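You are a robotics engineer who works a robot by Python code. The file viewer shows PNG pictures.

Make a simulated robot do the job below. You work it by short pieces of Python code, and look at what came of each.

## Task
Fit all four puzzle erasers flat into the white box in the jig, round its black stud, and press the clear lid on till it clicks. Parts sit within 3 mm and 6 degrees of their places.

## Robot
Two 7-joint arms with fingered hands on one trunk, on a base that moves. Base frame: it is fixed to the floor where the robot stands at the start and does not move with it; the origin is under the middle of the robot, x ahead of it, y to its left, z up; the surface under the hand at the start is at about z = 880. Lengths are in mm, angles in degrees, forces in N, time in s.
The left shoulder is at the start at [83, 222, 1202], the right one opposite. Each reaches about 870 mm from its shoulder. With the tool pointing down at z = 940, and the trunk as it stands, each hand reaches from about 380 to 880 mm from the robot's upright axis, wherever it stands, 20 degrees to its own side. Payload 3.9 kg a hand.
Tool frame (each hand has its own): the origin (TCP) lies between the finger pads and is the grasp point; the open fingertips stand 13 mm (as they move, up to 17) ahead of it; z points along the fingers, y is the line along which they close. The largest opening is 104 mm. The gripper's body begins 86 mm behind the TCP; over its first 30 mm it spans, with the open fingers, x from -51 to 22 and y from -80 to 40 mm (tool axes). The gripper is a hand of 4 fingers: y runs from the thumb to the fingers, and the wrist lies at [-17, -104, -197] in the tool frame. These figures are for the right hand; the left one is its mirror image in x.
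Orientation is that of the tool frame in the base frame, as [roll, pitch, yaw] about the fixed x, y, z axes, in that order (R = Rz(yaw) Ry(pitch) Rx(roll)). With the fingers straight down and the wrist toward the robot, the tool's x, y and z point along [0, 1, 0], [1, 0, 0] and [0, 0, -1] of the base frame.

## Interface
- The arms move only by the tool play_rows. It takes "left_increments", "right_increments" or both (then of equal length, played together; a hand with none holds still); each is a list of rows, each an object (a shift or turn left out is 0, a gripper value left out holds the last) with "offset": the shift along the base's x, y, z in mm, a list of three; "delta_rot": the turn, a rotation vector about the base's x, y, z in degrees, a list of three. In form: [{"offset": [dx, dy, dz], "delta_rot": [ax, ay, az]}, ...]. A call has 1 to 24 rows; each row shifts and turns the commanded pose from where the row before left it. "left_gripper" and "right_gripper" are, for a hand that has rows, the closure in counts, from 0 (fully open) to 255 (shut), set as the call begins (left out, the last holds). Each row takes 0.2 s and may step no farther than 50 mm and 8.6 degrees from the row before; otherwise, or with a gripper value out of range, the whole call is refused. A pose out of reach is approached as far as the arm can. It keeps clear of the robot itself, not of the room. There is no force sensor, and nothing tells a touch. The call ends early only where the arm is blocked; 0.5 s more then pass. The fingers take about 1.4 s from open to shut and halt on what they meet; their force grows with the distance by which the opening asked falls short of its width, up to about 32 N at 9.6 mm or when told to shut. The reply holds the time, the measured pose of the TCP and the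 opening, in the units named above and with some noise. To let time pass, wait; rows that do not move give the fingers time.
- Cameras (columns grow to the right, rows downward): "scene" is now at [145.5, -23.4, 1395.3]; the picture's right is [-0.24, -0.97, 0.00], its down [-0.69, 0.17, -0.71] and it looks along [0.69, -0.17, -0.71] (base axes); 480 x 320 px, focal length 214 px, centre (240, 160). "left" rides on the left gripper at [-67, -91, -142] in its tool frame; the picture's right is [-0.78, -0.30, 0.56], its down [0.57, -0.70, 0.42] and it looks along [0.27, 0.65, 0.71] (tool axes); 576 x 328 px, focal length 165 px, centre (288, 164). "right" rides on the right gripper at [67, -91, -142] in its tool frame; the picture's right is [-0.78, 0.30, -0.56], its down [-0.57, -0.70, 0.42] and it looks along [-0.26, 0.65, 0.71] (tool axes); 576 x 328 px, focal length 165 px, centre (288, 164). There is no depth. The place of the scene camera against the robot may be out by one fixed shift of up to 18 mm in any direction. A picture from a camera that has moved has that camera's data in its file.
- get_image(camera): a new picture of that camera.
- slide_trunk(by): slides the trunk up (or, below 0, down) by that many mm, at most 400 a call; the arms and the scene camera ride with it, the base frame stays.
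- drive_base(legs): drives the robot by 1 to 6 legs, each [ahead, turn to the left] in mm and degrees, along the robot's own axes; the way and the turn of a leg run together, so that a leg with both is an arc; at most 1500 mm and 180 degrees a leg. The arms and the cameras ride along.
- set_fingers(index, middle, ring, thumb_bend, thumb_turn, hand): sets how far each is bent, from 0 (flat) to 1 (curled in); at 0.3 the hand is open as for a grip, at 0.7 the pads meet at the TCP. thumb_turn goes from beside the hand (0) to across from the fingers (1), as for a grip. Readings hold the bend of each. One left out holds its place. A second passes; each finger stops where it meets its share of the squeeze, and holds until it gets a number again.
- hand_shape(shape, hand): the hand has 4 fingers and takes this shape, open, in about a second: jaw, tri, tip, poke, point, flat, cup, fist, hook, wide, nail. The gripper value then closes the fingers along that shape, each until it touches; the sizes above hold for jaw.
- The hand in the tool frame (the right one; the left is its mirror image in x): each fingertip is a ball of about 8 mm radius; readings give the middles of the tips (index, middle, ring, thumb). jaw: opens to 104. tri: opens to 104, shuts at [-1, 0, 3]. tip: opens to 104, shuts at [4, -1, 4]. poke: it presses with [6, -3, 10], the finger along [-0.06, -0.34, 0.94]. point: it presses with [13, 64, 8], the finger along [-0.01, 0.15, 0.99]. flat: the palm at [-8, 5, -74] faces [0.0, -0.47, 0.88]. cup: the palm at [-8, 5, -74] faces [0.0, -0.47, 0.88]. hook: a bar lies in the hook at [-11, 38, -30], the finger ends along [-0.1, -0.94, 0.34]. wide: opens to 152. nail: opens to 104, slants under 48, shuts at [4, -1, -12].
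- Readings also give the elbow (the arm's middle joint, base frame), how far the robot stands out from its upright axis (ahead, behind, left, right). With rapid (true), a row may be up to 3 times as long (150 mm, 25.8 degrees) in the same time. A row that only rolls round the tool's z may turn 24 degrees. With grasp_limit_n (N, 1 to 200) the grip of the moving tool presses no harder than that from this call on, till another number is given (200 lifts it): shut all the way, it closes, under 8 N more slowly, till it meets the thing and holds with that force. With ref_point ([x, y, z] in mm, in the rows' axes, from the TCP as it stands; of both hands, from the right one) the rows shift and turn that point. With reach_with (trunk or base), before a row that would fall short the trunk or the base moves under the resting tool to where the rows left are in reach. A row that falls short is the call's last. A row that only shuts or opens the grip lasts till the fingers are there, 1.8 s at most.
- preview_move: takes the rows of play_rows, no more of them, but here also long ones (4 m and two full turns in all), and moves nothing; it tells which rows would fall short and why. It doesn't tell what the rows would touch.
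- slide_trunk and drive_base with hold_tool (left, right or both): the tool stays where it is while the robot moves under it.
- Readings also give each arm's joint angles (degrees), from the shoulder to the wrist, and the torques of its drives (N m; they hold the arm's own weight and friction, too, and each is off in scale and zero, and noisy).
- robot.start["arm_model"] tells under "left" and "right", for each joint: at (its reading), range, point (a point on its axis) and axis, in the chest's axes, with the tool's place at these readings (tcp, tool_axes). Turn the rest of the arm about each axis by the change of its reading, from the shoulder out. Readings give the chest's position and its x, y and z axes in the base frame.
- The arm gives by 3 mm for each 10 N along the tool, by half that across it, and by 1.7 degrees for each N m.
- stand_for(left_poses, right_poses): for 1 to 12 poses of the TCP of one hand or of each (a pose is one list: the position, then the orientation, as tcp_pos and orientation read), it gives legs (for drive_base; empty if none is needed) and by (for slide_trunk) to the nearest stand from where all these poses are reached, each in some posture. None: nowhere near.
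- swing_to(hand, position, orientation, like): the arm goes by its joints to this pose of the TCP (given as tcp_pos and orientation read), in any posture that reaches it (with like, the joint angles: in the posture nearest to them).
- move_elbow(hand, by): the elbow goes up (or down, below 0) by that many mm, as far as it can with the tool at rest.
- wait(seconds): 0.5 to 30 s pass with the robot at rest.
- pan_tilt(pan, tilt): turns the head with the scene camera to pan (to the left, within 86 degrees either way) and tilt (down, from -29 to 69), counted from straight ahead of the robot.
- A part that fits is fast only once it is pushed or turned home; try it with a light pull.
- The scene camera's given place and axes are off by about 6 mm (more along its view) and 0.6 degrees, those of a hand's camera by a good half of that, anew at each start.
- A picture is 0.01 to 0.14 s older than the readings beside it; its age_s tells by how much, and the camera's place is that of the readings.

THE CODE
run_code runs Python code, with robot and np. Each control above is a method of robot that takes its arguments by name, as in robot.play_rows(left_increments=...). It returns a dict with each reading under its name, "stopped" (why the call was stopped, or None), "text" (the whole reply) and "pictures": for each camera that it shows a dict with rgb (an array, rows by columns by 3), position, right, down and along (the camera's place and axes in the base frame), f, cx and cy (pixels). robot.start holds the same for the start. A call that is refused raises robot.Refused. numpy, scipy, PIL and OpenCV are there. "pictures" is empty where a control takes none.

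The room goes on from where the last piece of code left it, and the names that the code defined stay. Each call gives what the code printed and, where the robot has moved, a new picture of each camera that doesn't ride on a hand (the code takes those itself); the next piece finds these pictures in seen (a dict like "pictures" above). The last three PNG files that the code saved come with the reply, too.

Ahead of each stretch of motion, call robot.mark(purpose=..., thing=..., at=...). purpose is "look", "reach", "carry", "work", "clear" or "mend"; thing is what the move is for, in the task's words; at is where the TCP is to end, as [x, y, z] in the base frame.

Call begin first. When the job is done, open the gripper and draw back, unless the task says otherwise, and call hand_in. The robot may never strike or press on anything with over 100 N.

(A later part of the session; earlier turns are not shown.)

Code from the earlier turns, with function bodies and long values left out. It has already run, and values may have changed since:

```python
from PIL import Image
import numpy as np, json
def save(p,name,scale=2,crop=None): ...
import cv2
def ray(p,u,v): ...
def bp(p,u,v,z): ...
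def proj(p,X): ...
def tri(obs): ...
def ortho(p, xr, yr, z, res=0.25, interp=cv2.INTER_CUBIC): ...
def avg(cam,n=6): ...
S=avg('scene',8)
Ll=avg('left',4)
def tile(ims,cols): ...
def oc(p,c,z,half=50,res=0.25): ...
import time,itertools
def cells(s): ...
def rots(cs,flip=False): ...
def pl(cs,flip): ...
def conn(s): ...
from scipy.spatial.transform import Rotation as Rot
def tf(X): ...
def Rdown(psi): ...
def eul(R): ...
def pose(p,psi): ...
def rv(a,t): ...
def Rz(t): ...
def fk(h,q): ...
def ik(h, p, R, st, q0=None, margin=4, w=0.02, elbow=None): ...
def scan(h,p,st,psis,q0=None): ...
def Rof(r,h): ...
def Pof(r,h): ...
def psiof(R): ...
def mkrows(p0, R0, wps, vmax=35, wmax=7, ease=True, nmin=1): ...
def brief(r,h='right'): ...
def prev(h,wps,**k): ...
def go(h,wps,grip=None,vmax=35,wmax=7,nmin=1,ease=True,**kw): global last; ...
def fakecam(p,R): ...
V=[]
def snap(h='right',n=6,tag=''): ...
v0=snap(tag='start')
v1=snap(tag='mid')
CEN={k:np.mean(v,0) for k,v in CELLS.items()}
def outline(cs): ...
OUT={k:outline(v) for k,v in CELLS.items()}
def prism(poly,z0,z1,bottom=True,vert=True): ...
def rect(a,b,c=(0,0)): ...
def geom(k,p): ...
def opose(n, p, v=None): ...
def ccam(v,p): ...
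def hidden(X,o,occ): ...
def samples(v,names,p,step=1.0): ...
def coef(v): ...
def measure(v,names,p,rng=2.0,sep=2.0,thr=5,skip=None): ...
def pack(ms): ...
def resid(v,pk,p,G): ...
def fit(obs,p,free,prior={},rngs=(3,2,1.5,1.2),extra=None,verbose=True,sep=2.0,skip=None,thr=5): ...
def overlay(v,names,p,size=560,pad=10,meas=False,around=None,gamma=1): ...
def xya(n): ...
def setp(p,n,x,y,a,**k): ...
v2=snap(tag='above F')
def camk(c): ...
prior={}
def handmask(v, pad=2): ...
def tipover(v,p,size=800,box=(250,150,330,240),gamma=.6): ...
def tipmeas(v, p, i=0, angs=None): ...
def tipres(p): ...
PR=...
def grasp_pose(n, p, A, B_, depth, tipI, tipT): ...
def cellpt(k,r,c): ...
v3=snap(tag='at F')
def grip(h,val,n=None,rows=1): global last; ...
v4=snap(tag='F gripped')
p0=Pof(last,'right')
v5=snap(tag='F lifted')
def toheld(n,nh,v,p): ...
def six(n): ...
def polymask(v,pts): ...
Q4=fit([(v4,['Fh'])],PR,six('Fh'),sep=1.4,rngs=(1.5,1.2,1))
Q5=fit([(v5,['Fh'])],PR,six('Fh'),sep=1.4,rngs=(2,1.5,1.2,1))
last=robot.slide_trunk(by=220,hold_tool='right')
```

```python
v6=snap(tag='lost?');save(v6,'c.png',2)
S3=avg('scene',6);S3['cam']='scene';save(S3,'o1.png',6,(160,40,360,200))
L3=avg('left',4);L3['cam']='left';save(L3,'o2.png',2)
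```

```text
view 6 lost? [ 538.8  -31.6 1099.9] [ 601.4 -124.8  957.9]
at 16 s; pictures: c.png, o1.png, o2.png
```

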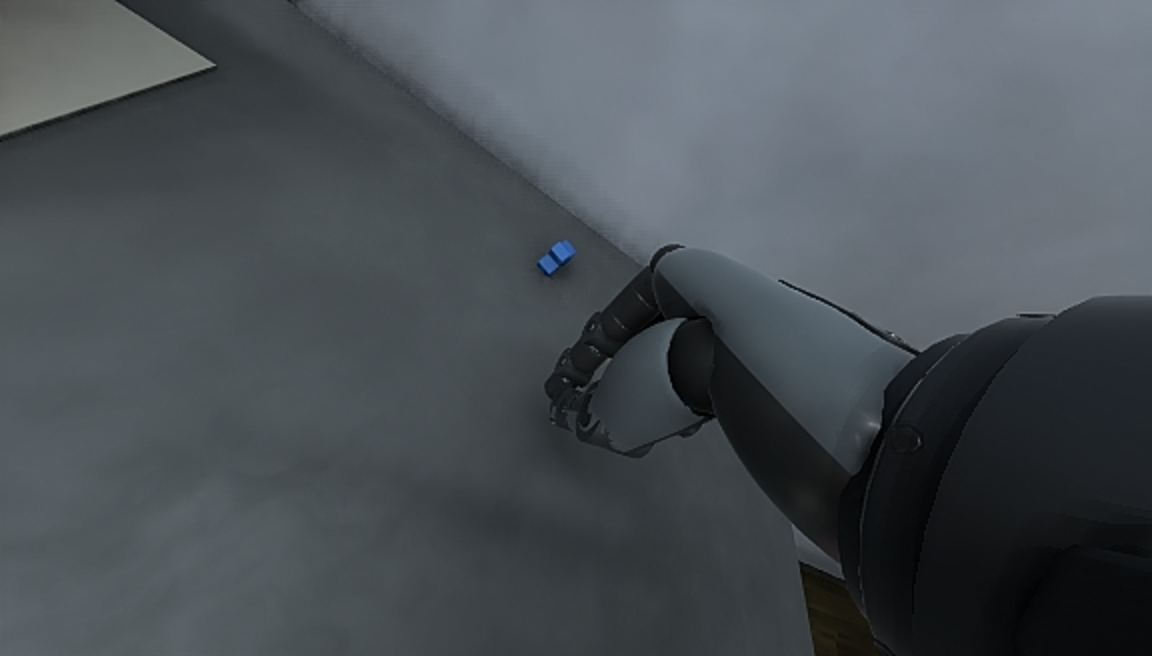

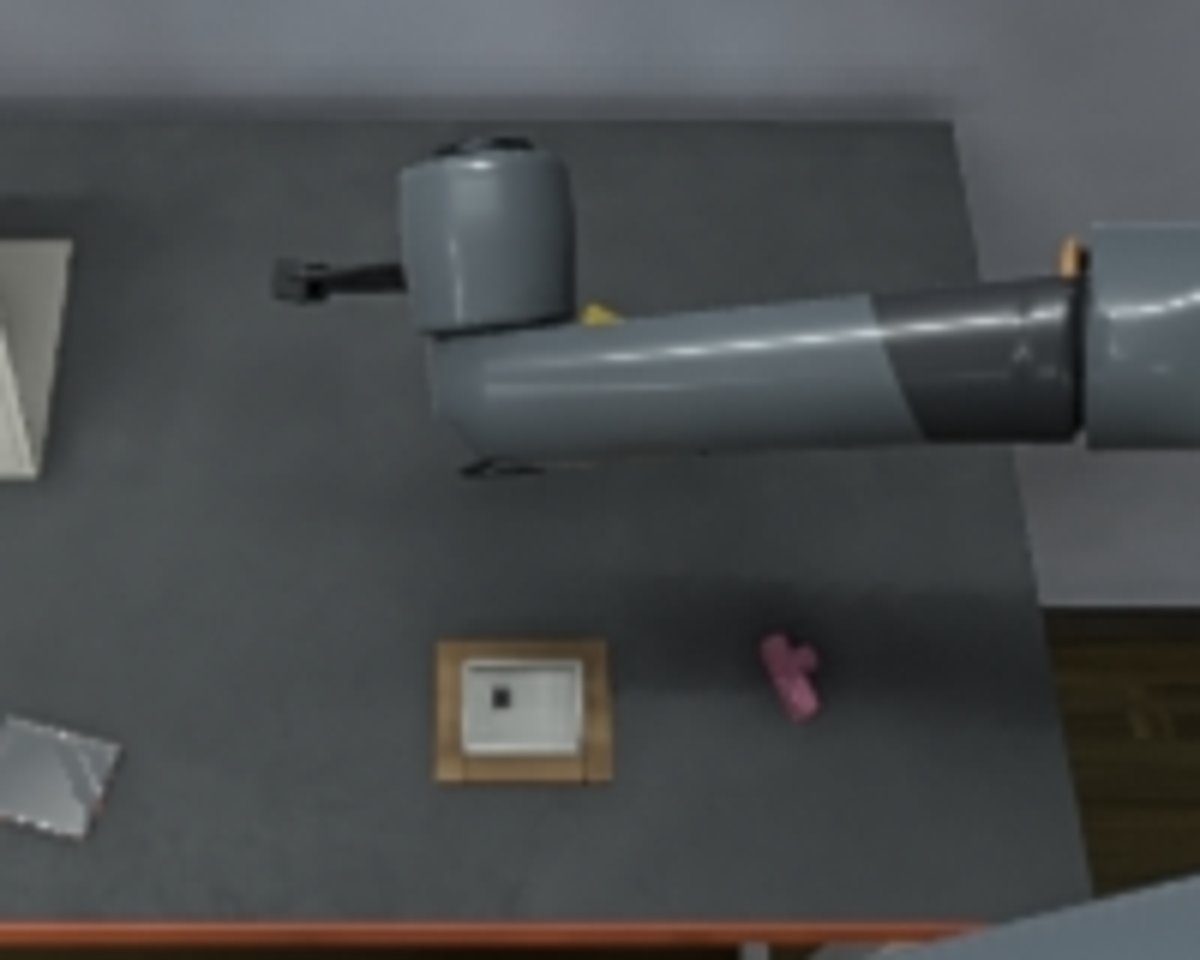

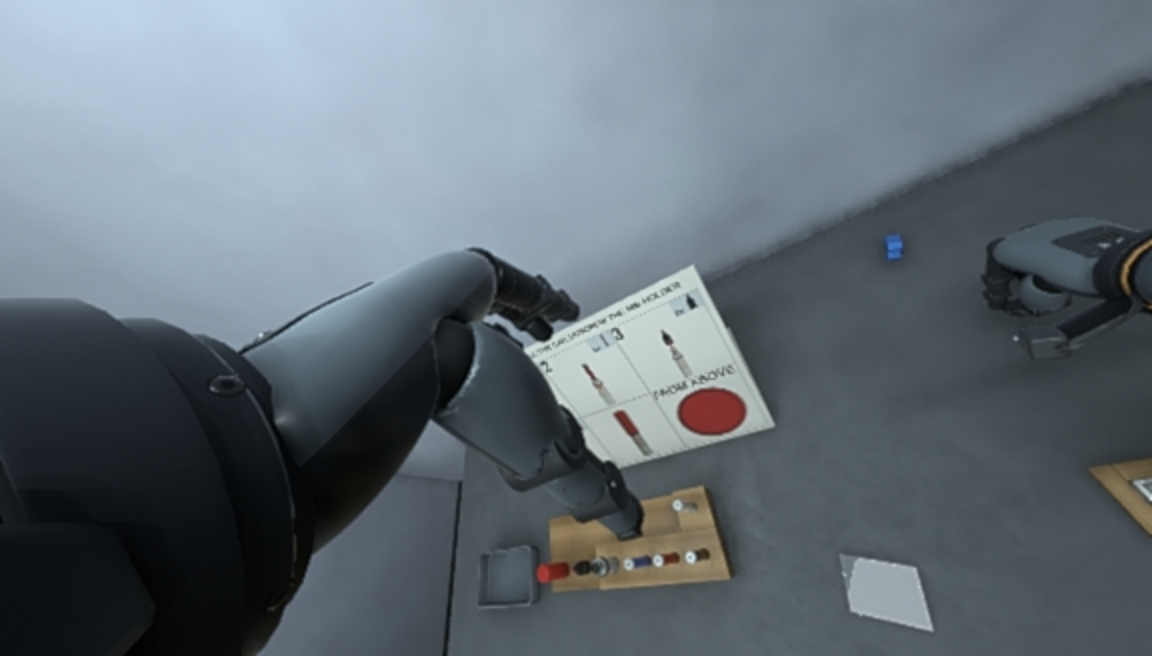

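```python
def crop(v,box,k=10,gamma=.6):
    return np.array(Image.fromarray((255*(v['rgb']/255.)**gamma).astype('uint8')).crop(box).resize((k*(box[2]-box[0]),k*(box[3]-box[1])),Image.BICUBIC))
Image.fromarray(tile([tipover(v,PR,540,(250,150,310,240)) for v in (v3,v4,v5)],3)).save('o1.png')
Image.fromarray(tile([crop(v6,(258,110,298,150),14),crop(L3,(427,104,467,144),14)],2)).save('o2.png')
print(tri([(ccam(v6,PR),557/2,257/2),(ccam(L3,PR),893/2,247/2)]))
```

```text
(array([ 759.6015284 , -147.14750092,  898.26376778]), [array([0.7264775 , 0.07136698]), array([-0.43048788,  0.36427478])])
at 16 s; pictures: o1.png, o2.png
```

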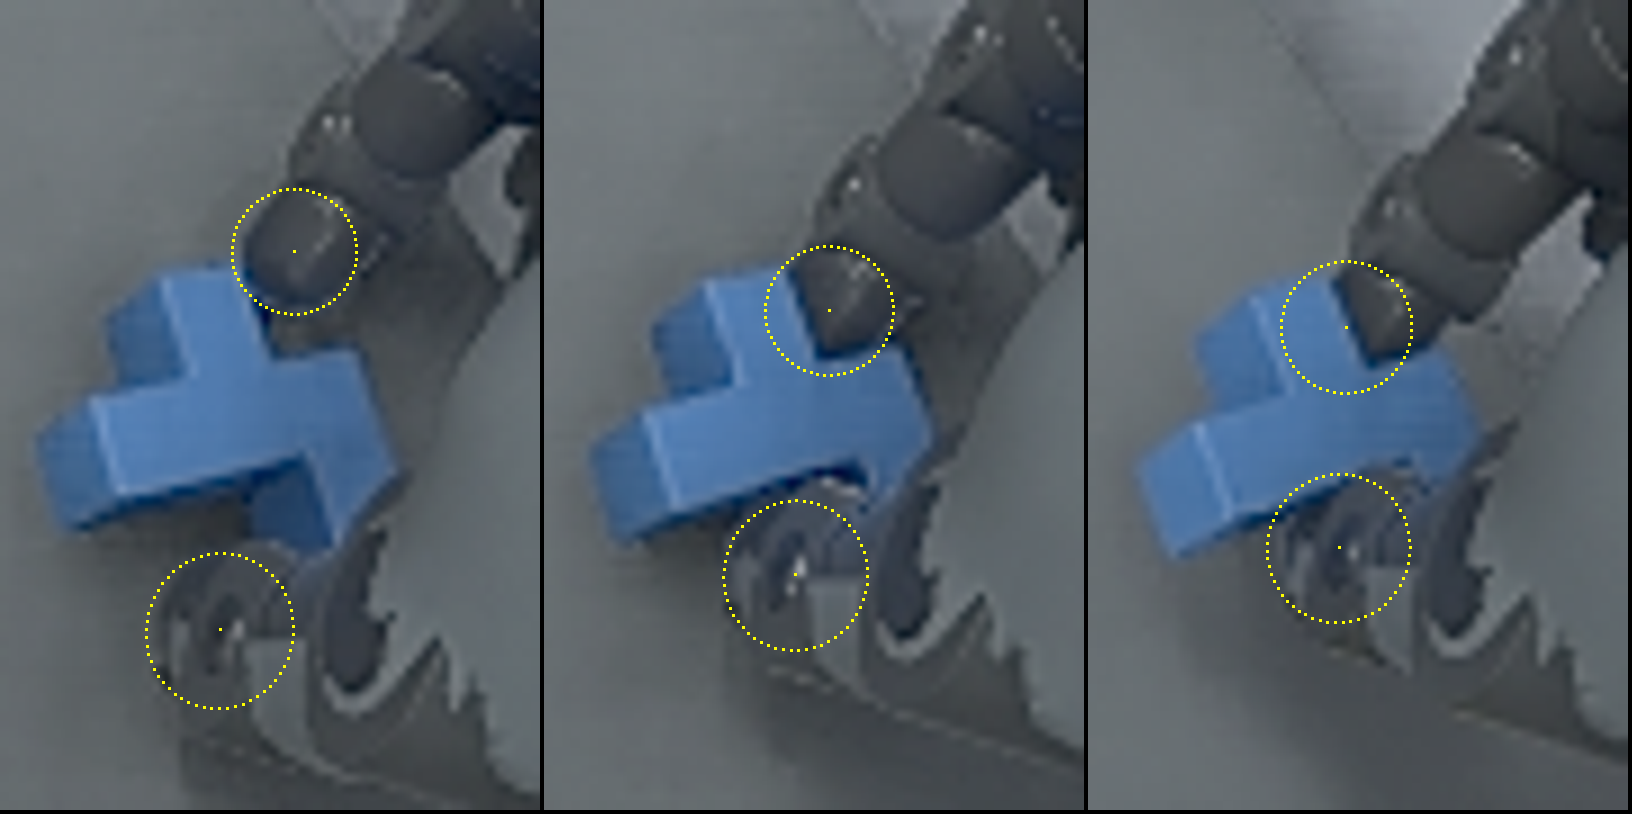

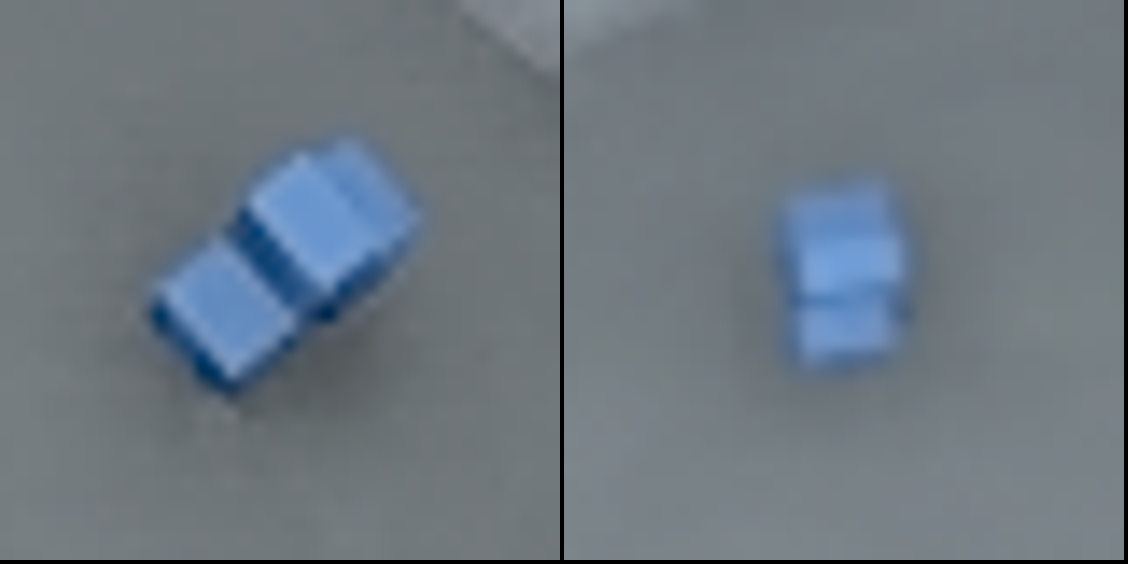

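```python
for v in V:
    A=v['R'].T@np.stack([v['right'],v['down'],v['along']],1)
    if v is V[0]:A0=A
    print(v['tag'],(v['R'].T@(v['position']-v['tcp'])).round(2),Rot.from_matrix(A@A0.T).as_rotvec(degrees=True).round(2),v['age_s'])
print(A0.T)
for i in range(4):
    x=robot.get_image(camera='right');print(list(x.keys()) if i==0 else '',x.get('t'),x.get('right_tcp_pos'),x.get('right_orientation'),x['pictures']['right']['position'],x['pictures']['right']['along'])
print(x['text'])
```

```text
start [  67.04  -91.07 -142.34] [ 0.  0. -0.] 0.031
mid [  65.97  -90.15 -140.25] [ 0.04 -0.02  0.06] 0.036
above F [  66.29  -89.29 -140.16] [ 0.01 -0.17  0.08] 0.041
at F [  65.71  -90.25 -141.69] [ 0.08 -0.01 -0.03] 0.029
F gripped [  66.47  -89.73 -141.25] [ 0.12  0.01 -0.04] 0.031
F lifted [  64.33  -90.1  -140.43] [-0.14 -0.05 -0.06] 0.036
lost? [  66.17  -90.45 -142.16] [ 0.03 -0.07 -0.12] 0.025
[[-0.77608325  0.29578342 -0.55691709]
 [-0.57272418 -0.70015864  0.42622266]
 [-0.26386845  0.6498067   0.71286696]]
['stopped', 'text', 'taken', 'pictures'] None None None [ 538.8  -31.6 1099.9] [ 0.5218 -0.4703 -0.7118]
 None None None [ 538.8  -31.6 1099.9] [ 0.5218 -0.4703 -0.7118]
 None None None [ 538.8  -31.6 1099.9] [ 0.5218 -0.4703 -0.7118]
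 None None None [ 538.8  -31.6 1099.9] [ 0.5218 -0.4703 -0.7118]
taken
at 16 s; pictures: none, as the robot has not moved
```

```python
MO=np.array([67.04,-91.07,-142.34]);U_,_,W_=np.linalg.svd(A0);MA=U_@W_
def fixv(v):
    if v['cam']!='right':return v
    A=np.stack([v['right'],v['down'],v['along']],1);U_,_,W_=np.linalg.svd(A@MA.T);v['R']=U_@W_;v['tcp']=v['position']-v['R']@MO;return v
for v in V: fixv(v);print(v['tag'],v['tcp'].round(1),np.round(eul(v['R']),2))
_snap=snap
def snap(h='right',n=6,tag=''):
    v=fixv(_snap(h,n,tag));print('   settled tcp',v['tcp'].round(2),np.round(eul(v['R']),2));return v
v3['mask']=handmask(v3)
TIPOBS=[(v,0,tipmeas(v,PR)) for v in (v1,v2)]+[(v0,0,tipmeas(v0,PR,angs=np.arange(90,220,10)))]
obs=[(v0,['F0','U0']),(v1,['F0','U0']),(v2,['F0']),(v3,['F0']),(Ll,['F0'])]
PR=fit(obs,PR,xya('F0')+xya('U0')+['zt','pitch','inset','H','tipr']+camk('right')+camk('left'),prior,sep=1.4,rngs=(1.2,1.0),extra=tipres)
toheld('F0','Fh',v4,PR);print([round(float(PR[k]),2) for k in six('Fh')])
Q4=fit([(v4,['Fh'])],PR,six('Fh'),sep=1.4,rngs=(1.5,1.2,1))
Q5=fit([(v5,['Fh'])],PR,six('Fh'),sep=1.4,rngs=(2,1.5,1.2,1))
def tipsin(v,n,p):
    R,t=opose(n,p,v);return ((v['tcp']+v['tips'][[0,3]]@v['R'].T-t)@R).round(2)
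print(tipsin(v4,'Fh',Q4),tipsin(v5,'Fh',Q5))
Image.fromarray(tile([tipover(v,PR,540,(250,150,310,240)) for v in (v3,v4,v5)],3)).save('o1.png')
```

```text
start [ 556.1 -248.3 1114.9] [-179.9    0.    89.9]
mid [ 660.8 -200.2 1048.4] [-1.7966e+02  1.2000e-01  1.0384e+02]
above F [ 806.6 -136.3  927.8] [1.7991e+02 1.7000e-01 1.0222e+02]
at F [ 807.9 -139.6  892.2] [1.7978e+02 1.1000e-01 1.0303e+02]
F gripped [ 808.1 -139.   892.5] [1.7972e+02 9.0000e-02 1.0304e+02]
F lifted [ 795.9 -140.5  932.2] [-1.7984e+02  5.0000e-02  1.0107e+02]
lost? [ 601.7 -125.8  957.8] [1.7993e+02 7.0000e-02 7.0110e+01]
F0.x=802.76(0.74) F0.y=-133.04(0.24) F0.a=55.57(0.25) U0.x=637.92(0.70) U0.y=-215.15(0.45) U0.a=49.70(0.45) zt=879.33(0.97) pitch=12.50(0.07) inset=0.56(0.06) H=14.68(0.23) tipr=7.12(0.20) right.t0=3.16(0.33) right.t1=-0.29(0.31) right.t2=2.43(0.96) right.r0=0.03(0.07) right.r1=-0.07(0.07) right.r2=0.22(0.12) left.t0=-0.54(2.14) left.t1=-1.82(1.98) left.t2=1.27(2.19) left.r0=0.01(0.23) left.r1=-0.16(0.21) left.r2=-0.04(0.24)
rms [(76, 0.12), (128, 0.16), (70, 0.19), (112, 0.18), (50, 0.2)]
[-3.91, 7.04, -13.16, 42.53, 0.09, 0.28]
Fh.x=-3.70(0.56) Fh.y=6.66(0.28) Fh.z=-12.52(0.73) Fh.a=44.95(0.37) Fh.rx=-0.93(0.62) Fh.ry=0.28(0.72)
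rms [(91, 0.1)]
Fh.x=-4.41(0.60) Fh.y=5.83(0.28) Fh.z=-12.18(0.88) Fh.a=47.23(0.43) Fh.rx=-1.18(0.85) Fh.ry=1.37(0.80)
rms [(84, 0.15)]
[[ 13.99 -12.54   8.03]
 [-14.82   5.31   9.24]] [[ 11.82  -9.67   7.99]
 [-12.33   3.44   8.69]]
at 16 s; pictures: o1.png
```

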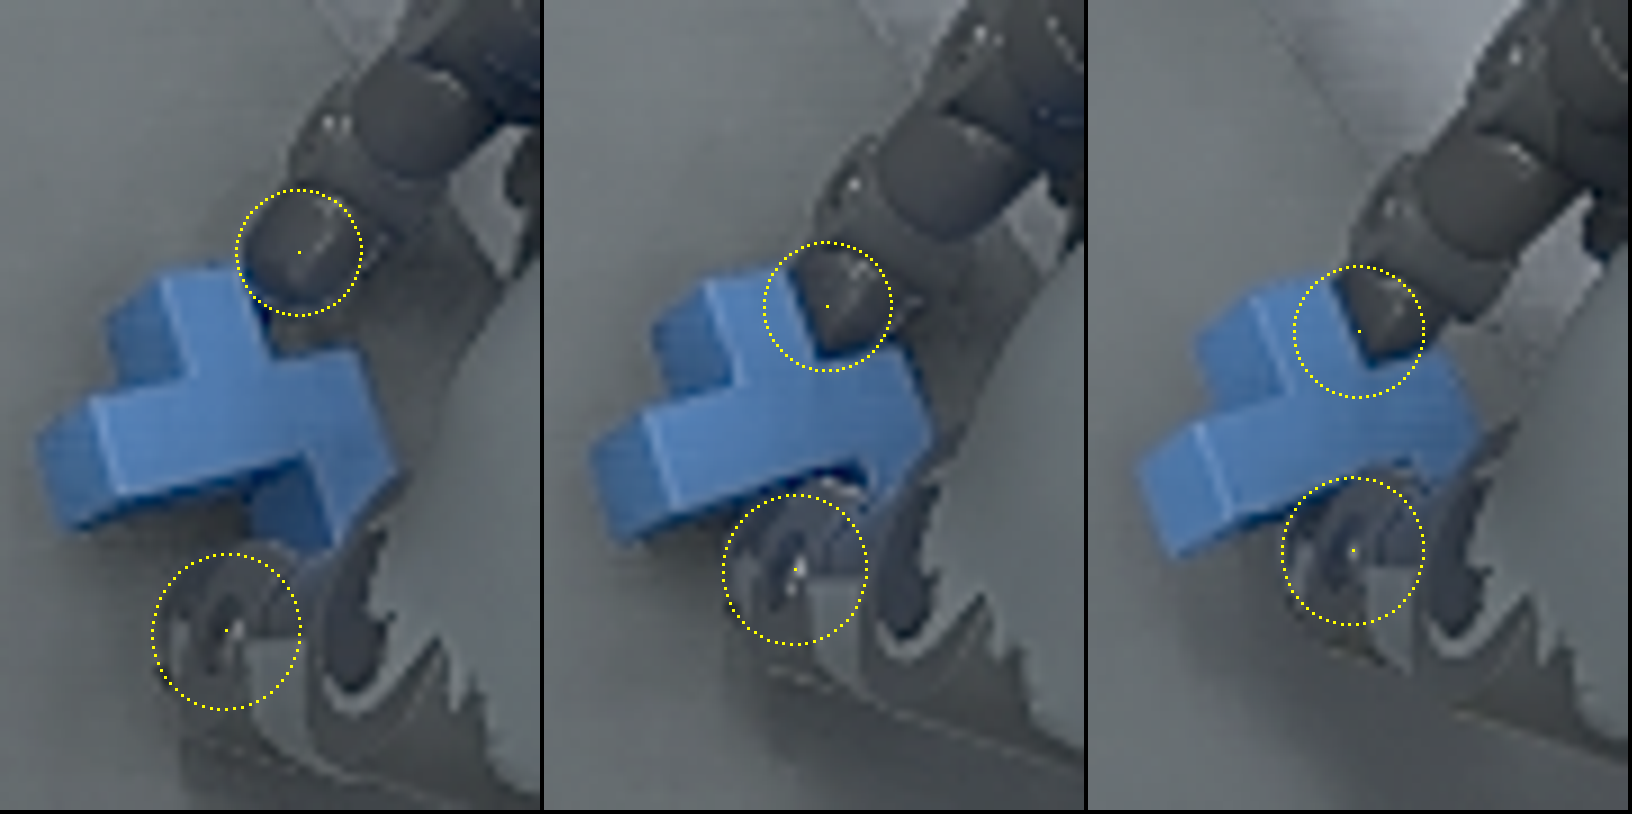

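```python
from scipy.spatial import ConvexHull
from scipy.optimize import minimize
def opose(n,p,v=None):
    R=Rot.from_rotvec([p.get(n+'.rx',0),p.get(n+'.ry',0),0],degrees=True).as_matrix()@Rz(p[n+'.a'])
    t=np.array([p[n+'.x'],p[n+'.y'],p.get(n+'.z',0.)])
    if n+'.pre' in p:
        R0_,t0_=p[n+'.pre'];t=t+R@t0_;R=R@R0_
    if n.endswith('h'):
        M=v['R']@Rdown(0).T
        return M@R,v['tcp']+M@t
    return R,t+[0,0,p['zt']]
def rest(k,p):
    o,nn=OUT[k];poly=(o+CEN[k])*p['pitch']+nn*p['inset'];H_=ConvexHull(poly);out=[]
    for eq in H_.equations:
        n=np.array([*eq[:2],0]);z=-n;x=np.array([0,0,1.]);y=np.cross(z,x);R=np.stack([x,y,z])  # top face looks along +x
        out.append((R,np.array([-p['H']/2,0,-eq[2]])))
    return out
def sil(v,n,p,box,k=4):
    c=ccam(v,p);R,t=opose(n,p,v);bx=geom(n[0],p)[1];m=np.zeros(((box[3]-box[1])*k,(box[2]-box[0])*k),'uint8')
    for lo,hi in bx:
        X=np.array(list(itertools.product(*zip(lo,hi))))@R.T+t;q=(proj(c,X)-box[:2])*k-.5
        cv2.fillConvexPoly(m,cv2.convexHull((q*16).round().astype('int32')),255,shift=4)
    return cv2.GaussianBlur(cv2.resize(m.astype('float32')/255,None,fx=1/k,fy=1/k,interpolation=cv2.INTER_AREA),(0,0),.7)
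def bluem(v,box):
    a=v['rgb'][box[1]:box[3],box[0]:box[2]].astype(float);b=(a[...,2]-a[...,0])/(a[...,2]+a[...,0]+10)
    b0=np.median(b);return np.clip((b-b0)/(0.33-b0),0,1)
bxs=[(v6,(258,110,298,150)),(L3,(427,104,467,144))];ms=[bluem(v,b) for v,b in bxs];res=[]
for i,pre in enumerate(rest('F',PR)):
    for a0 in (70,250):
        def f(x):
            q=dict(PR);setp(q,'F1',*x,pre=pre);return sum(((sil(v,'F1',q,b)-m)**2).sum() for (v,b),m in zip(bxs,ms))
        x0=np.array([760,-147,a0]);s=minimize(f,x0,method='Nelder-Mead',options=dict(initial_simplex=x0+np.array([[0,0,0],[5,0,0],[0,5,0],[0,0,15]]),maxfev=150));res.append((s.fun,i,s.x))
res.sort(key=lambda x:x[0]);ims=[]
for f_,i,x in res[:6]:
    print(round(f_,1),i,x.round(1),rest('F',PR)[i][0][2].round(2),rest('F',PR)[i][1].round(1))
    q=dict(PR);setp(q,'F1',*x,pre=rest('F',PR)[i]);ims+=[overlay(v,['F1'],q,380,pad=4,gamma=.6) for v,b in bxs]
Image.fromarray(tile(ims,4)).save('o1.png')
```

```text
35.9 2 [ 754.1 -144.2  231.7] [ 0. -1. -0.] [-7.3  0.  20.7]
37.5 1 [ 763.  -149.9   53.1] [ 0.89 -0.45 -0.  ] [-7.3  0.  14.4]
38.1 5 [ 759.9 -148.3   50.9] [ 1.  0. -0.] [-7.3  0.  18.2]
39.7 0 [ 757.7 -146.7  233.5] [-0.71  0.71 -0.  ] [-7.3  0.  15.1]
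39.9 1 [ 764.6 -150.8  230.2] [ 0.89 -0.45 -0.  ] [-7.3  0.  14.4]
40.7 3 [ 756.6 -145.4   52. ] [-1.  0. -0.] [-7.3  0.  18.2]
at 16 s; pictures: o1.png
```

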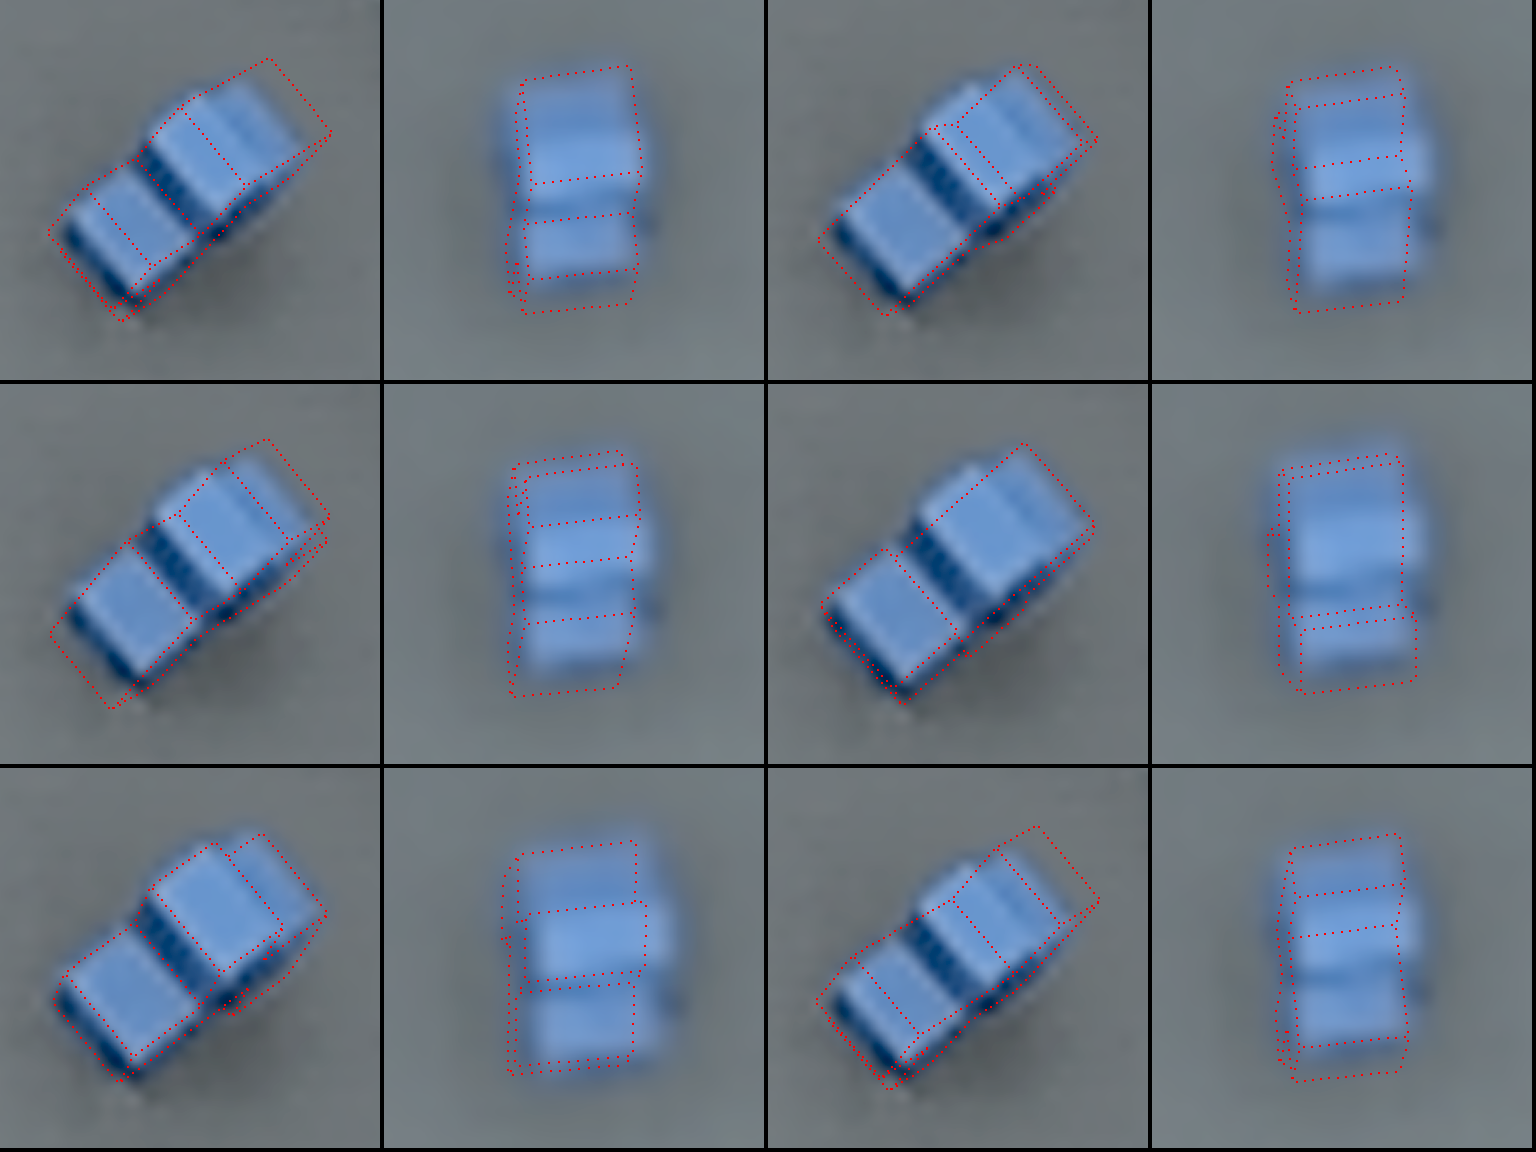

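```python
setp(PR,'F1',764.6,-150.8,230.2,pre=rest('F',PR)[1])
PR=fit([(v6,['F1'])],PR,xya('F1'),sep=1.2,rngs=(1.5,1.2,1))
R,t=opose('F1',PR);face=t+R@np.array([12.5,2.5,PR['H']]);nrm=R[:,2];print(face,nrm,R.round(2))
for z in (1100,1150,1200,1250,1300):
    o=[]
    for p,psi in [((740,-178,908),34),((783,-138,893),34),((790,-138,893),40),((790,-138,930),34)]:
        q,e_=ik('right',p,Rdown(psi),(0,0,0,z),v and [70,30,-64,50,64,-45,10],margin=2,w=0.005);o.append((round(e_,1),round(q[3])))
    print(z,o)
print('pen tops',[tf(tri([(S,a/3,b/3),(Ll,c/2,d/2)])[0]) for a,b,c,d in [(146,620,607,574),(88,620,563,578),(190,556,628,500)]])
```

```text
F1.x=764.08(0.24) F1.y=-149.78(0.25) F1.a=232.61(1.18)
rms [(42, 0.2)]
[ 753.40353077 -150.85544035  903.74239752] [-0.60720342 -0.79454642  0.        ] [[-0.36 -0.71 -0.61]
 [ 0.27  0.54 -0.79]
 [ 0.89 -0.45  0.  ]]
1100 [(np.float64(0.0), 74), (np.float64(0.0), 54), (np.float64(0.0), 43), (np.float64(0.0), 50)]
1150 [(np.float64(0.0), 73), (np.float64(0.0), 51), (np.float64(0.0), 39), (np.float64(0.0), 49)]
1200 [(np.float64(0.0), 70), (np.float64(0.0), 45), (np.float64(0.0), 24), (np.float64(0.0), 45)]
1250 [(np.float64(0.0), 65), (np.float64(0.0), 32), (np.float64(8.2), 21), (np.float64(0.0), 35)]
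1300 [(np.float64(0.0), 57), (np.float64(9.3), 21), (np.float64(19.8), 21), (np.float64(5.4), 21)]
pen tops [array([412.4, 446.8, 979.4]), array([412.5, 490.4, 979.8]), array([ 453.6,  410.7, 1007.9])]
at 16 s; pictures: none, as the robot has not moved
```

```python
Rp=Rdown(32);tI=np.array([9,22.8,3.8])
pp=face+nrm*(7.1+7)+[0,0,1]-Rp@tI;print(pp)
robot.mark(purpose='mend',thing='blue puzzle eraser',at=[float(x) for x in pp])
last=robot.slide_trunk(by=-235,hold_tool='right');brief(last)
go('right',[(pp+nrm*25+[-10,5,20],Rdown(25)),(pp,Rp)],grip=175,vmax=28)
v7=snap(tag='pre-push');v7['mask']=handmask(v7)
Image.fromarray(tile([overlay(v7,['F1'],PR,600,pad=20,gamma=.7),tipover(v7,PR,600,(245,155,315,225))],2)).save('o1.png')
```

```text
[ 730.27573934 -181.77313691  908.54239752]
t 20.2 stopped None tcp [602.0, -125.3, 960.2] ori [179.8, -0.1, 70.1] psi -19.90 open 0.0 tips [6.4, 2.2, 4.2] [-1.2, -7.0, 2.3] bend [0.71, 1.0, 1.0, 0.71, 1.0]
   q [59.6, 54.5, -63.7, 114.9, 39.3, -89.3, 90.5] tq [13.15, 4.84, 8.8, 1.73, -1.58, 0.09, 0.01] elbow [308.0, -399.7, 1127.1] chest [-0.4, 0.4, 1183.7] base [-0.5, 2.6, 0.2]
t 22.7 stopped None tcp [729.2, -182.9, 907.1] ori [-179.9, -0.1, 122.0] psi 32.00 open 31.0 tips [8.2, 23.2, 4.7] [0.3, -25.0, 2.8] bend [0.58, 0.93, 0.95, 0.57, 1.0]
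   q [63.9, 50.9, -63.5, 76.4, 76.6, -48.3, 6.1] tq [16.81, 7.24, 9.17, 1.74, -1.09, 0.78, 0.02] elbow [321.7, -379.6, 1137.5] chest [1.1, 0.3, 1180.2] base [-0.5, 2.6, 0.2]
view 7 pre-push [ 617.7 -174.4 1049.9] [ 729.2 -182.9  907.1]
   settled tcp [ 729.74 -183.19  907.01] [-1.7976e+02 -1.4000e-01  1.2191e+02]
at 23 s; pictures: scene, o1.png
```

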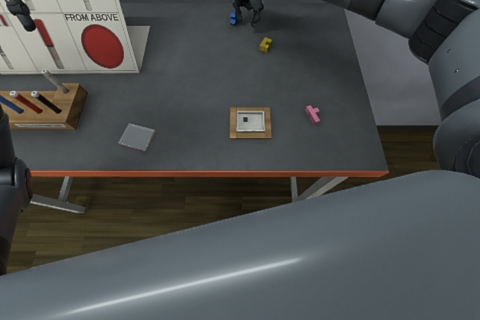

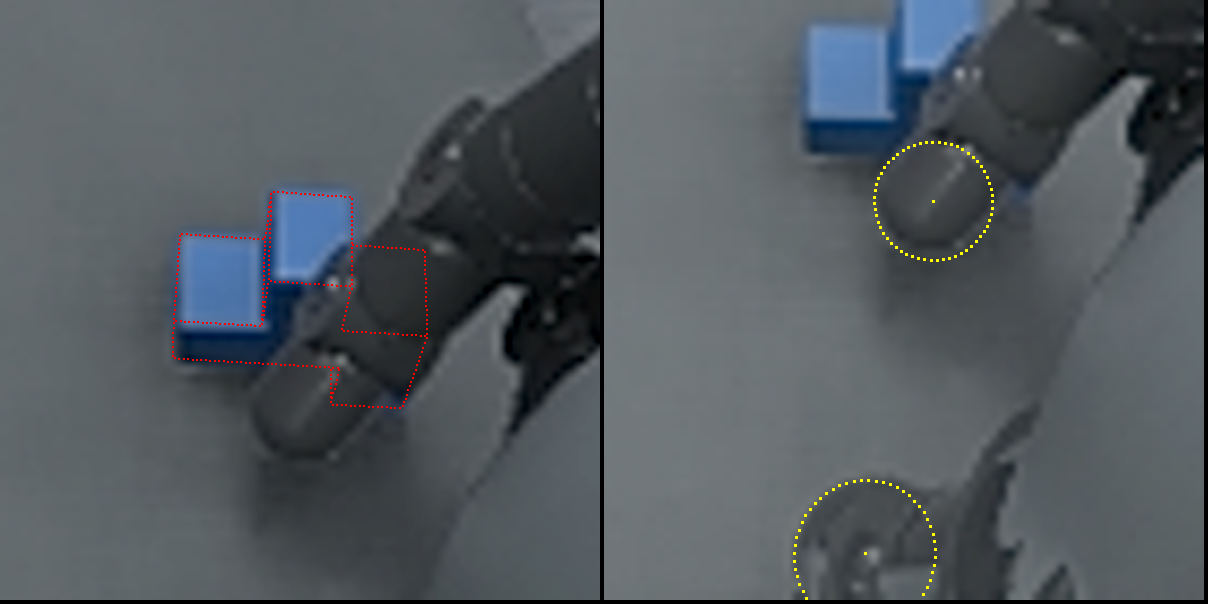

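```python
robot.mark(purpose='mend',thing='blue puzzle eraser',at=[float(x) for x in pp-nrm*28+[0,0,8]])
go('right',[(pp-nrm*7,Rp),(pp-nrm*17+[0,0,4],Rp),(pp-nrm*28+[0,0,8],Rp)],vmax=6)
v8=snap(tag='tipped');v8['mask']=handmask(v8);save(v8,'c.png',2)
setp(PR,'F2',777,-132,79)
Image.fromarray(tile([overlay(v8,['F2'],PR,600,pad=20,gamma=.7),oc(ccam(v8,PR),(777,-132),894,60,.2)],2)).save('o1.png')
```

```text
t 24.8 stopped None tcp [746.9, -159.7, 917.7] ori [-179.8, -0.1, 121.9] psi 31.90 open 31.0 tips [8.2, 23.2, 4.7] [0.3, -25.0, 2.8] bend [0.58, 0.93, 0.95, 0.57, 1.0]
   q [67.0, 45.9, -63.6, 70.6, 76.6, -49.6, 5.6] tq [17.89, 6.26, 8.55, 1.19, -0.98, 0.8, -0.04] elbow [337.6, -357.8, 1137.9] chest [1.0, 0.4, 1180.3] base [-0.5, 2.6, 0.2]
view 8 tipped [ 635.3 -151.6 1060.4] [ 746.9 -159.7  917.7]
   settled tcp [ 747.27 -160.73  917.47] [-1.7966e+02 -3.0000e-02  1.2192e+02]
at 25 s; pictures: scene, c.png, o1.png
```

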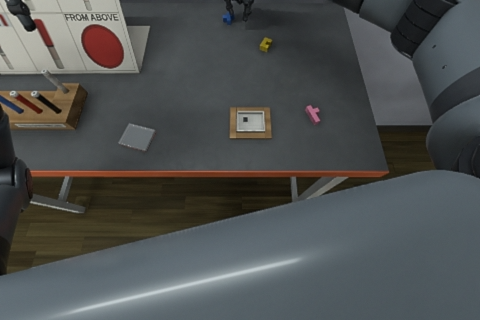

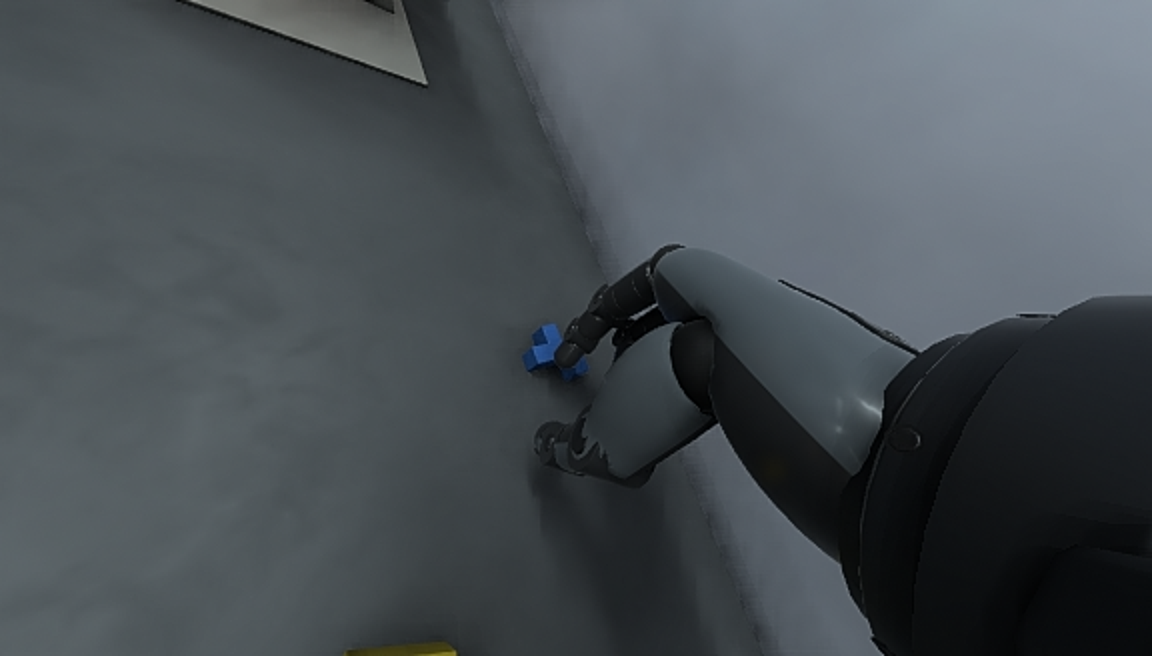

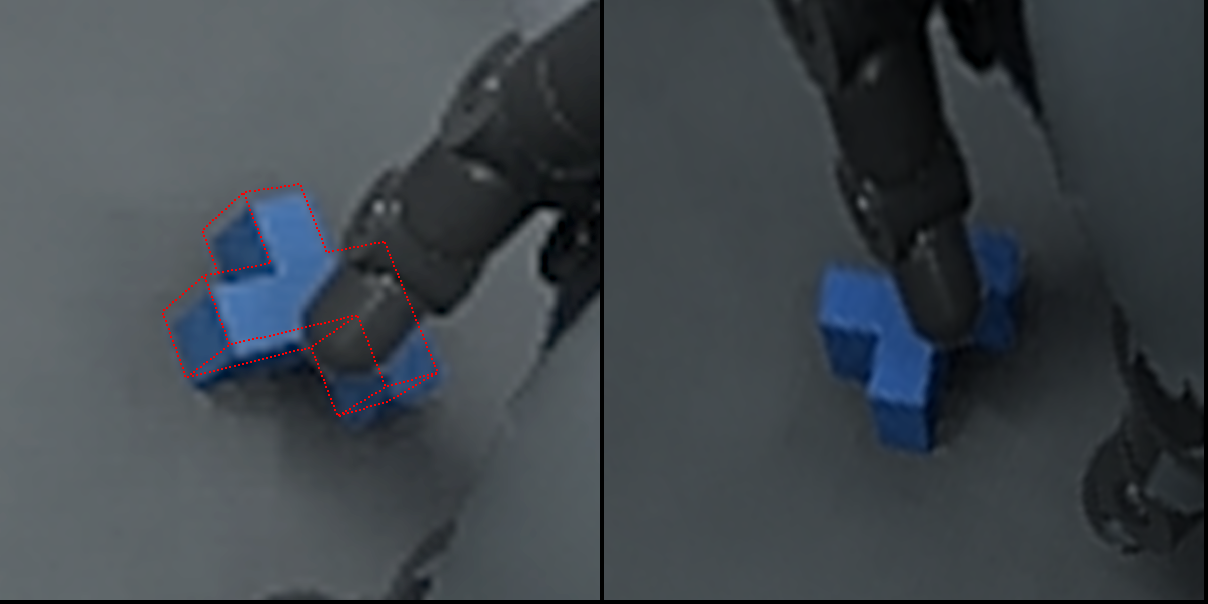

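```python
def idxmask(v,p,r=9.5):
    # mask out index finger and thumb around their tips
    m=handmask(v);c=ccam(v,p);q=proj(c,v['tcp']+v['tips'][[0,3]]@v['R'].T)
    cv2.line(m,tuple(int(x) for x in q[0]),(325,135),1,int(2*r));cv2.circle(m,tuple(int(x) for x in q[1]),int(r+2),1,-1);v['mask']=m
idxmask(v8,PR)
PR=fit([(v8,['F2'])],PR,xya('F2'),sep=1.4,rngs=(3,2,1.5,1))
e=8.25
FA=cellpt('F',2.5,3.5)+[-e,e];FB=cellpt('F',1.5,3.5)+[e,-e]
pg,psi=grasp_pose('F2',PR,FA,FB,5,[7.6,15.1,4.3],[0.1,-17.5,3.0]);print(pg,psi)
robot.mark(purpose='mend',thing='blue puzzle eraser',at=[float(x) for x in pg])
go('right',[(pg+[-4,-3,24],Rdown(psi)),(pg+[0,0,17],Rdown(psi))],vmax=14)
v9=snap(tag='above F2');v9['mask']=handmask(v9)
Image.fromarray(tile([overlay(v9,['F2'],PR,600,pad=20,gamma=.7),tipover(v6,PR,600,(255,165,315,225))],2)).save('o1.png')
```

```text
F2.x=777.74(0.18) F2.y=-130.86(0.24) F2.a=79.41(1.04)
rms [(38, 0.19)]
[ 784.70032481 -133.91589205  892.65823315] 36.822790338929785
t 26.5 stopped None tcp [784.6, -133.9, 909.7] ori [179.8, 0.2, 126.9] psi 36.90 open 31.0 tips [8.2, 23.2, 4.7] [0.3, -25.0, 2.8] bend [0.58, 0.93, 0.95, 0.57, 1.0]
   q [72.5, 31.8, -61.7, 47.2, 84.0, -50.4, -12.4] tq [18.88, 6.81, 6.25, 1.69, -0.86, 0.76, 0.03] elbow [367.8, -281.3, 1138.1] chest [1.1, 0.4, 1180.3] base [-0.5, 2.6, 0.2]
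view 9 above F2 [ 671.4 -135.1 1050.9] [ 784.6 -133.9  909.7]
   settled tcp [ 784.85 -134.66  908.86] [-179.98    0.27  126.87]
at 26 s; pictures: scene, o1.png
```

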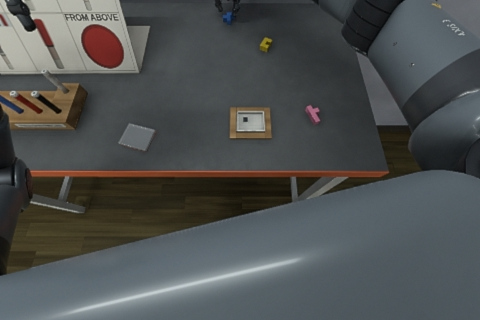

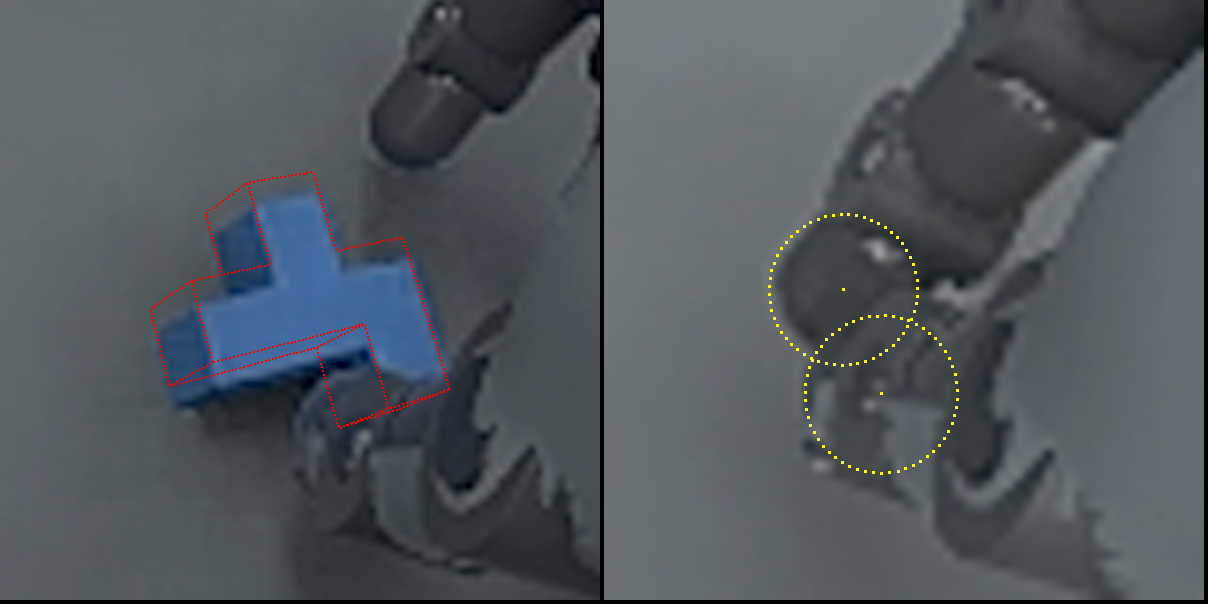

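```python
def colm(v,box,k):
    a=v['rgb'][box[1]:box[3],box[0]:box[2]].astype(float);s=a.sum(-1)+20;r_,g_,b_=[a[...,i]/s for i in range(3)]
    f={'F':(b_-r_-.05)/.13,'U':((r_+g_)/2-b_-.03)/.15,'Y':(r_-g_-.02)/.08,'g':(g_-(r_+b_)/2-.03)/.1}[k]
    return np.clip(f,0,1)
def coarse(v,n,p,keys=None,step=3):
    keys=keys or xya(n);q0=proj(ccam(v,p),opose(n,p,v)[1])[0].astype(int)
    box=(max(0,q0[0]-45),max(0,q0[1]-45),min(v['rgb'].shape[1],q0[0]+45),min(v['rgb'].shape[0],q0[1]+45));m=colm(v,box,n[0])
    w=1-(v['mask'][box[1]:box[3],box[0]:box[2]] if 'mask' in v else 0)
    def f(x):
        q=dict(p);q.update(zip(keys,x));return (w*(sil(v,n,q,box)-m)**2).sum()
    x0=np.array([p[k] for k in keys]);s=minimize(f,x0,method='Nelder-Mead',options=dict(initial_simplex=np.vstack([x0,x0+step*np.eye(len(keys))]),maxfev=300))
    q=dict(p);q.update(zip(keys,s.x));print('coarse',s.x.round(2),round(s.fun,1));return q
PR=coarse(v9,'F2',PR)
PR=fit([(v9,['F2'])],PR,xya('F2'),sep=1.4,rngs=(1.5,1))
PR=fit([(v8,['F2']),(v9,['F2'])],PR,xya('F2'),sep=1.4,rngs=(1.2,1))
Image.fromarray(tile([overlay(v,['F2'],PR,500,pad=10,gamma=.7,meas=True) for v in (v8,v9)],2)).save('o1.png')
pg,psi=grasp_pose('F2',PR,FA,FB,5,[7.6,15.1,4.3],[0.1,-17.5,3.0]);print(pg,psi)
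```

```text
coarse [ 778.05 -133.4    83.13] 81.8
F2.x=777.14(0.09) F2.y=-134.27(0.10) F2.a=79.56(0.38)
rms [(78, 0.16)]
F2.x=777.12(0.07) F2.y=-134.21(0.08) F2.a=79.27(0.32)
rms [(59, 0.16), (77, 0.16)]
[ 784.06412491 -137.2756663   892.65823315] 36.67434854997571
at 26 s; pictures: o1.png
```

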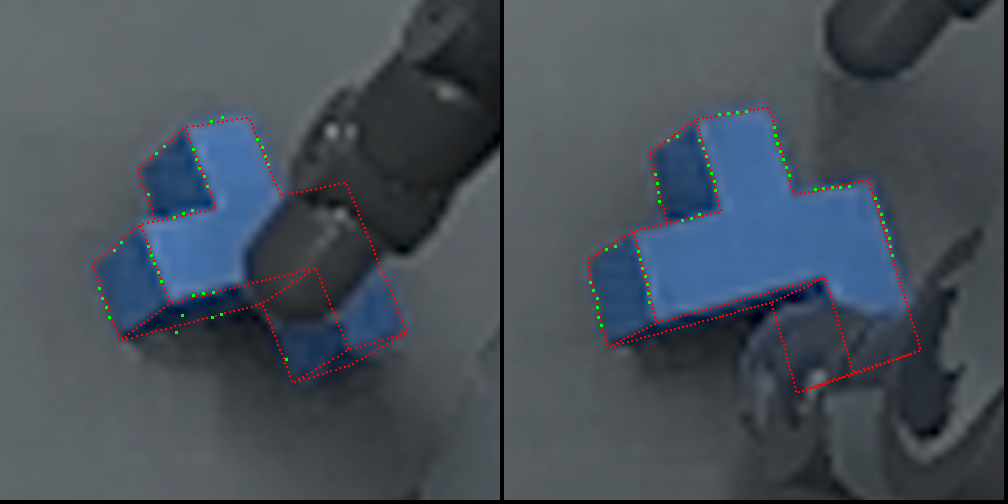

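```python
def now(h='right'):
    if h!='right': return Pof(last,h),Rof(last,h)
    p=dict(robot.get_image(camera=h)['pictures'][h]);p['cam']=h;fixv(p);return p['tcp'],p['R']
def go(h,wps,grip=None,vmax=35,wmax=7,nmin=1,ease=True,tail=0,**kw):
    global last
    p0,R0=now(h)
    rows=mkrows(p0,R0,wps,vmax=vmax,wmax=wmax,nmin=nmin,ease=ease)+[dict(offset=[0,0,0])]*tail
    for i in range(0,len(rows),24):
        a={h+'_increments':rows[i:i+24]};a.update(kw)
        if grip is not None:a[h+'_gripper']=int(grip)
        last=robot.play_rows(**a)
        if last['stopped']: print(last['text']);break
    brief(last,h);return last
def tipd(r=None,h='right'):
    t=np.array((r or last)[h+'_fingertips']);return round(float(np.linalg.norm(t[0]-t[3])),1)
go('right',[(pg+[0,0,8],Rdown(psi)),(pg,Rdown(psi))],vmax=8)
print(now()[0],pg)
grip('right',221,6,rows=5);print(tipd())
v10=snap(tag='F gripped 2');polymask(v10,[[268,212],[274,203],[284,203],[290,203],[294,196],[300,190],[300,230]])
toheld('F2','Fh',v10,PR);print([round(float(PR[k]),2) for k in six('Fh')])
Q=fit([(v10,['Fh'])],PR,six('Fh'),sep=1.4,rngs=(1.5,1.2,1));print(tipsin(v10,'Fh',Q))
Image.fromarray(tile([overlay(v10,['Fh'],Q,600,pad=10,gamma=.7),tipover(v10,PR,600,(245,165,315,235))],2)).save('o1.png')
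```

```text
t 27.7 stopped None tcp [783.7, -134.6, 893.3] ori [179.5, -0.1, 126.9] psi 36.90 open 31.1 tips [8.2, 23.2, 4.7] [0.3, -25.0, 2.8] bend [0.58, 0.93, 0.95, 0.57, 1.0]
   q [71.2, 30.9, -61.2, 45.9, 84.1, -49.0, -13.9] tq [18.61, 5.95, 6.11, 1.56, -0.71, 0.65, -0.1] elbow [369.5, -285.4, 1130.1] chest [0.8, 0.5, 1180.3] base [-0.5, 2.6, 0.2]
[ 784.4357661  -135.2764439   893.25492058] [ 784.06412491 -137.2756663   892.65823315]
t 29.2 stopped None tcp [783.6, -134.5, 892.9] ori [179.5, -0.1, 126.9] psi 36.90 open 15.1 tips [8.2, 10.2, 3.7] [0.2, -15.5, 2.0] bend [0.68, 0.96, 0.98, 0.63, 1.0]
   q [71.2, 30.8, -61.3, 45.8, 84.1, -49.0, -13.9] tq [18.26, 6.83, 5.91, 2.16, -0.7, 0.66, 0.02] elbow [369.5, -285.4, 1130.1] chest [0.9, 0.4, 1180.3] base [-0.5, 2.6, 0.2]
27.0
view 10 F gripped 2 [ 670.5 -137.1 1034.6] [ 783.6 -134.5  892.9]
   settled tcp [ 784.31 -135.14  892.85] [ 1.7961e+02 -2.0000e-02  1.2704e+02]
[-5.27, 5.08, -13.49, 42.23, -0.02, 0.39]
Fh.x=-4.54(0.52) Fh.y=5.91(0.24) Fh.z=-11.96(0.70) Fh.a=44.25(0.34) Fh.rx=-1.12(0.61) Fh.ry=1.17(0.67)
rms [(91, 0.13)]
[[ 11.92  -8.64   8.6 ]
 [-12.11   3.56   9.62]]
at 29 s; pictures: scene, o1.png
```

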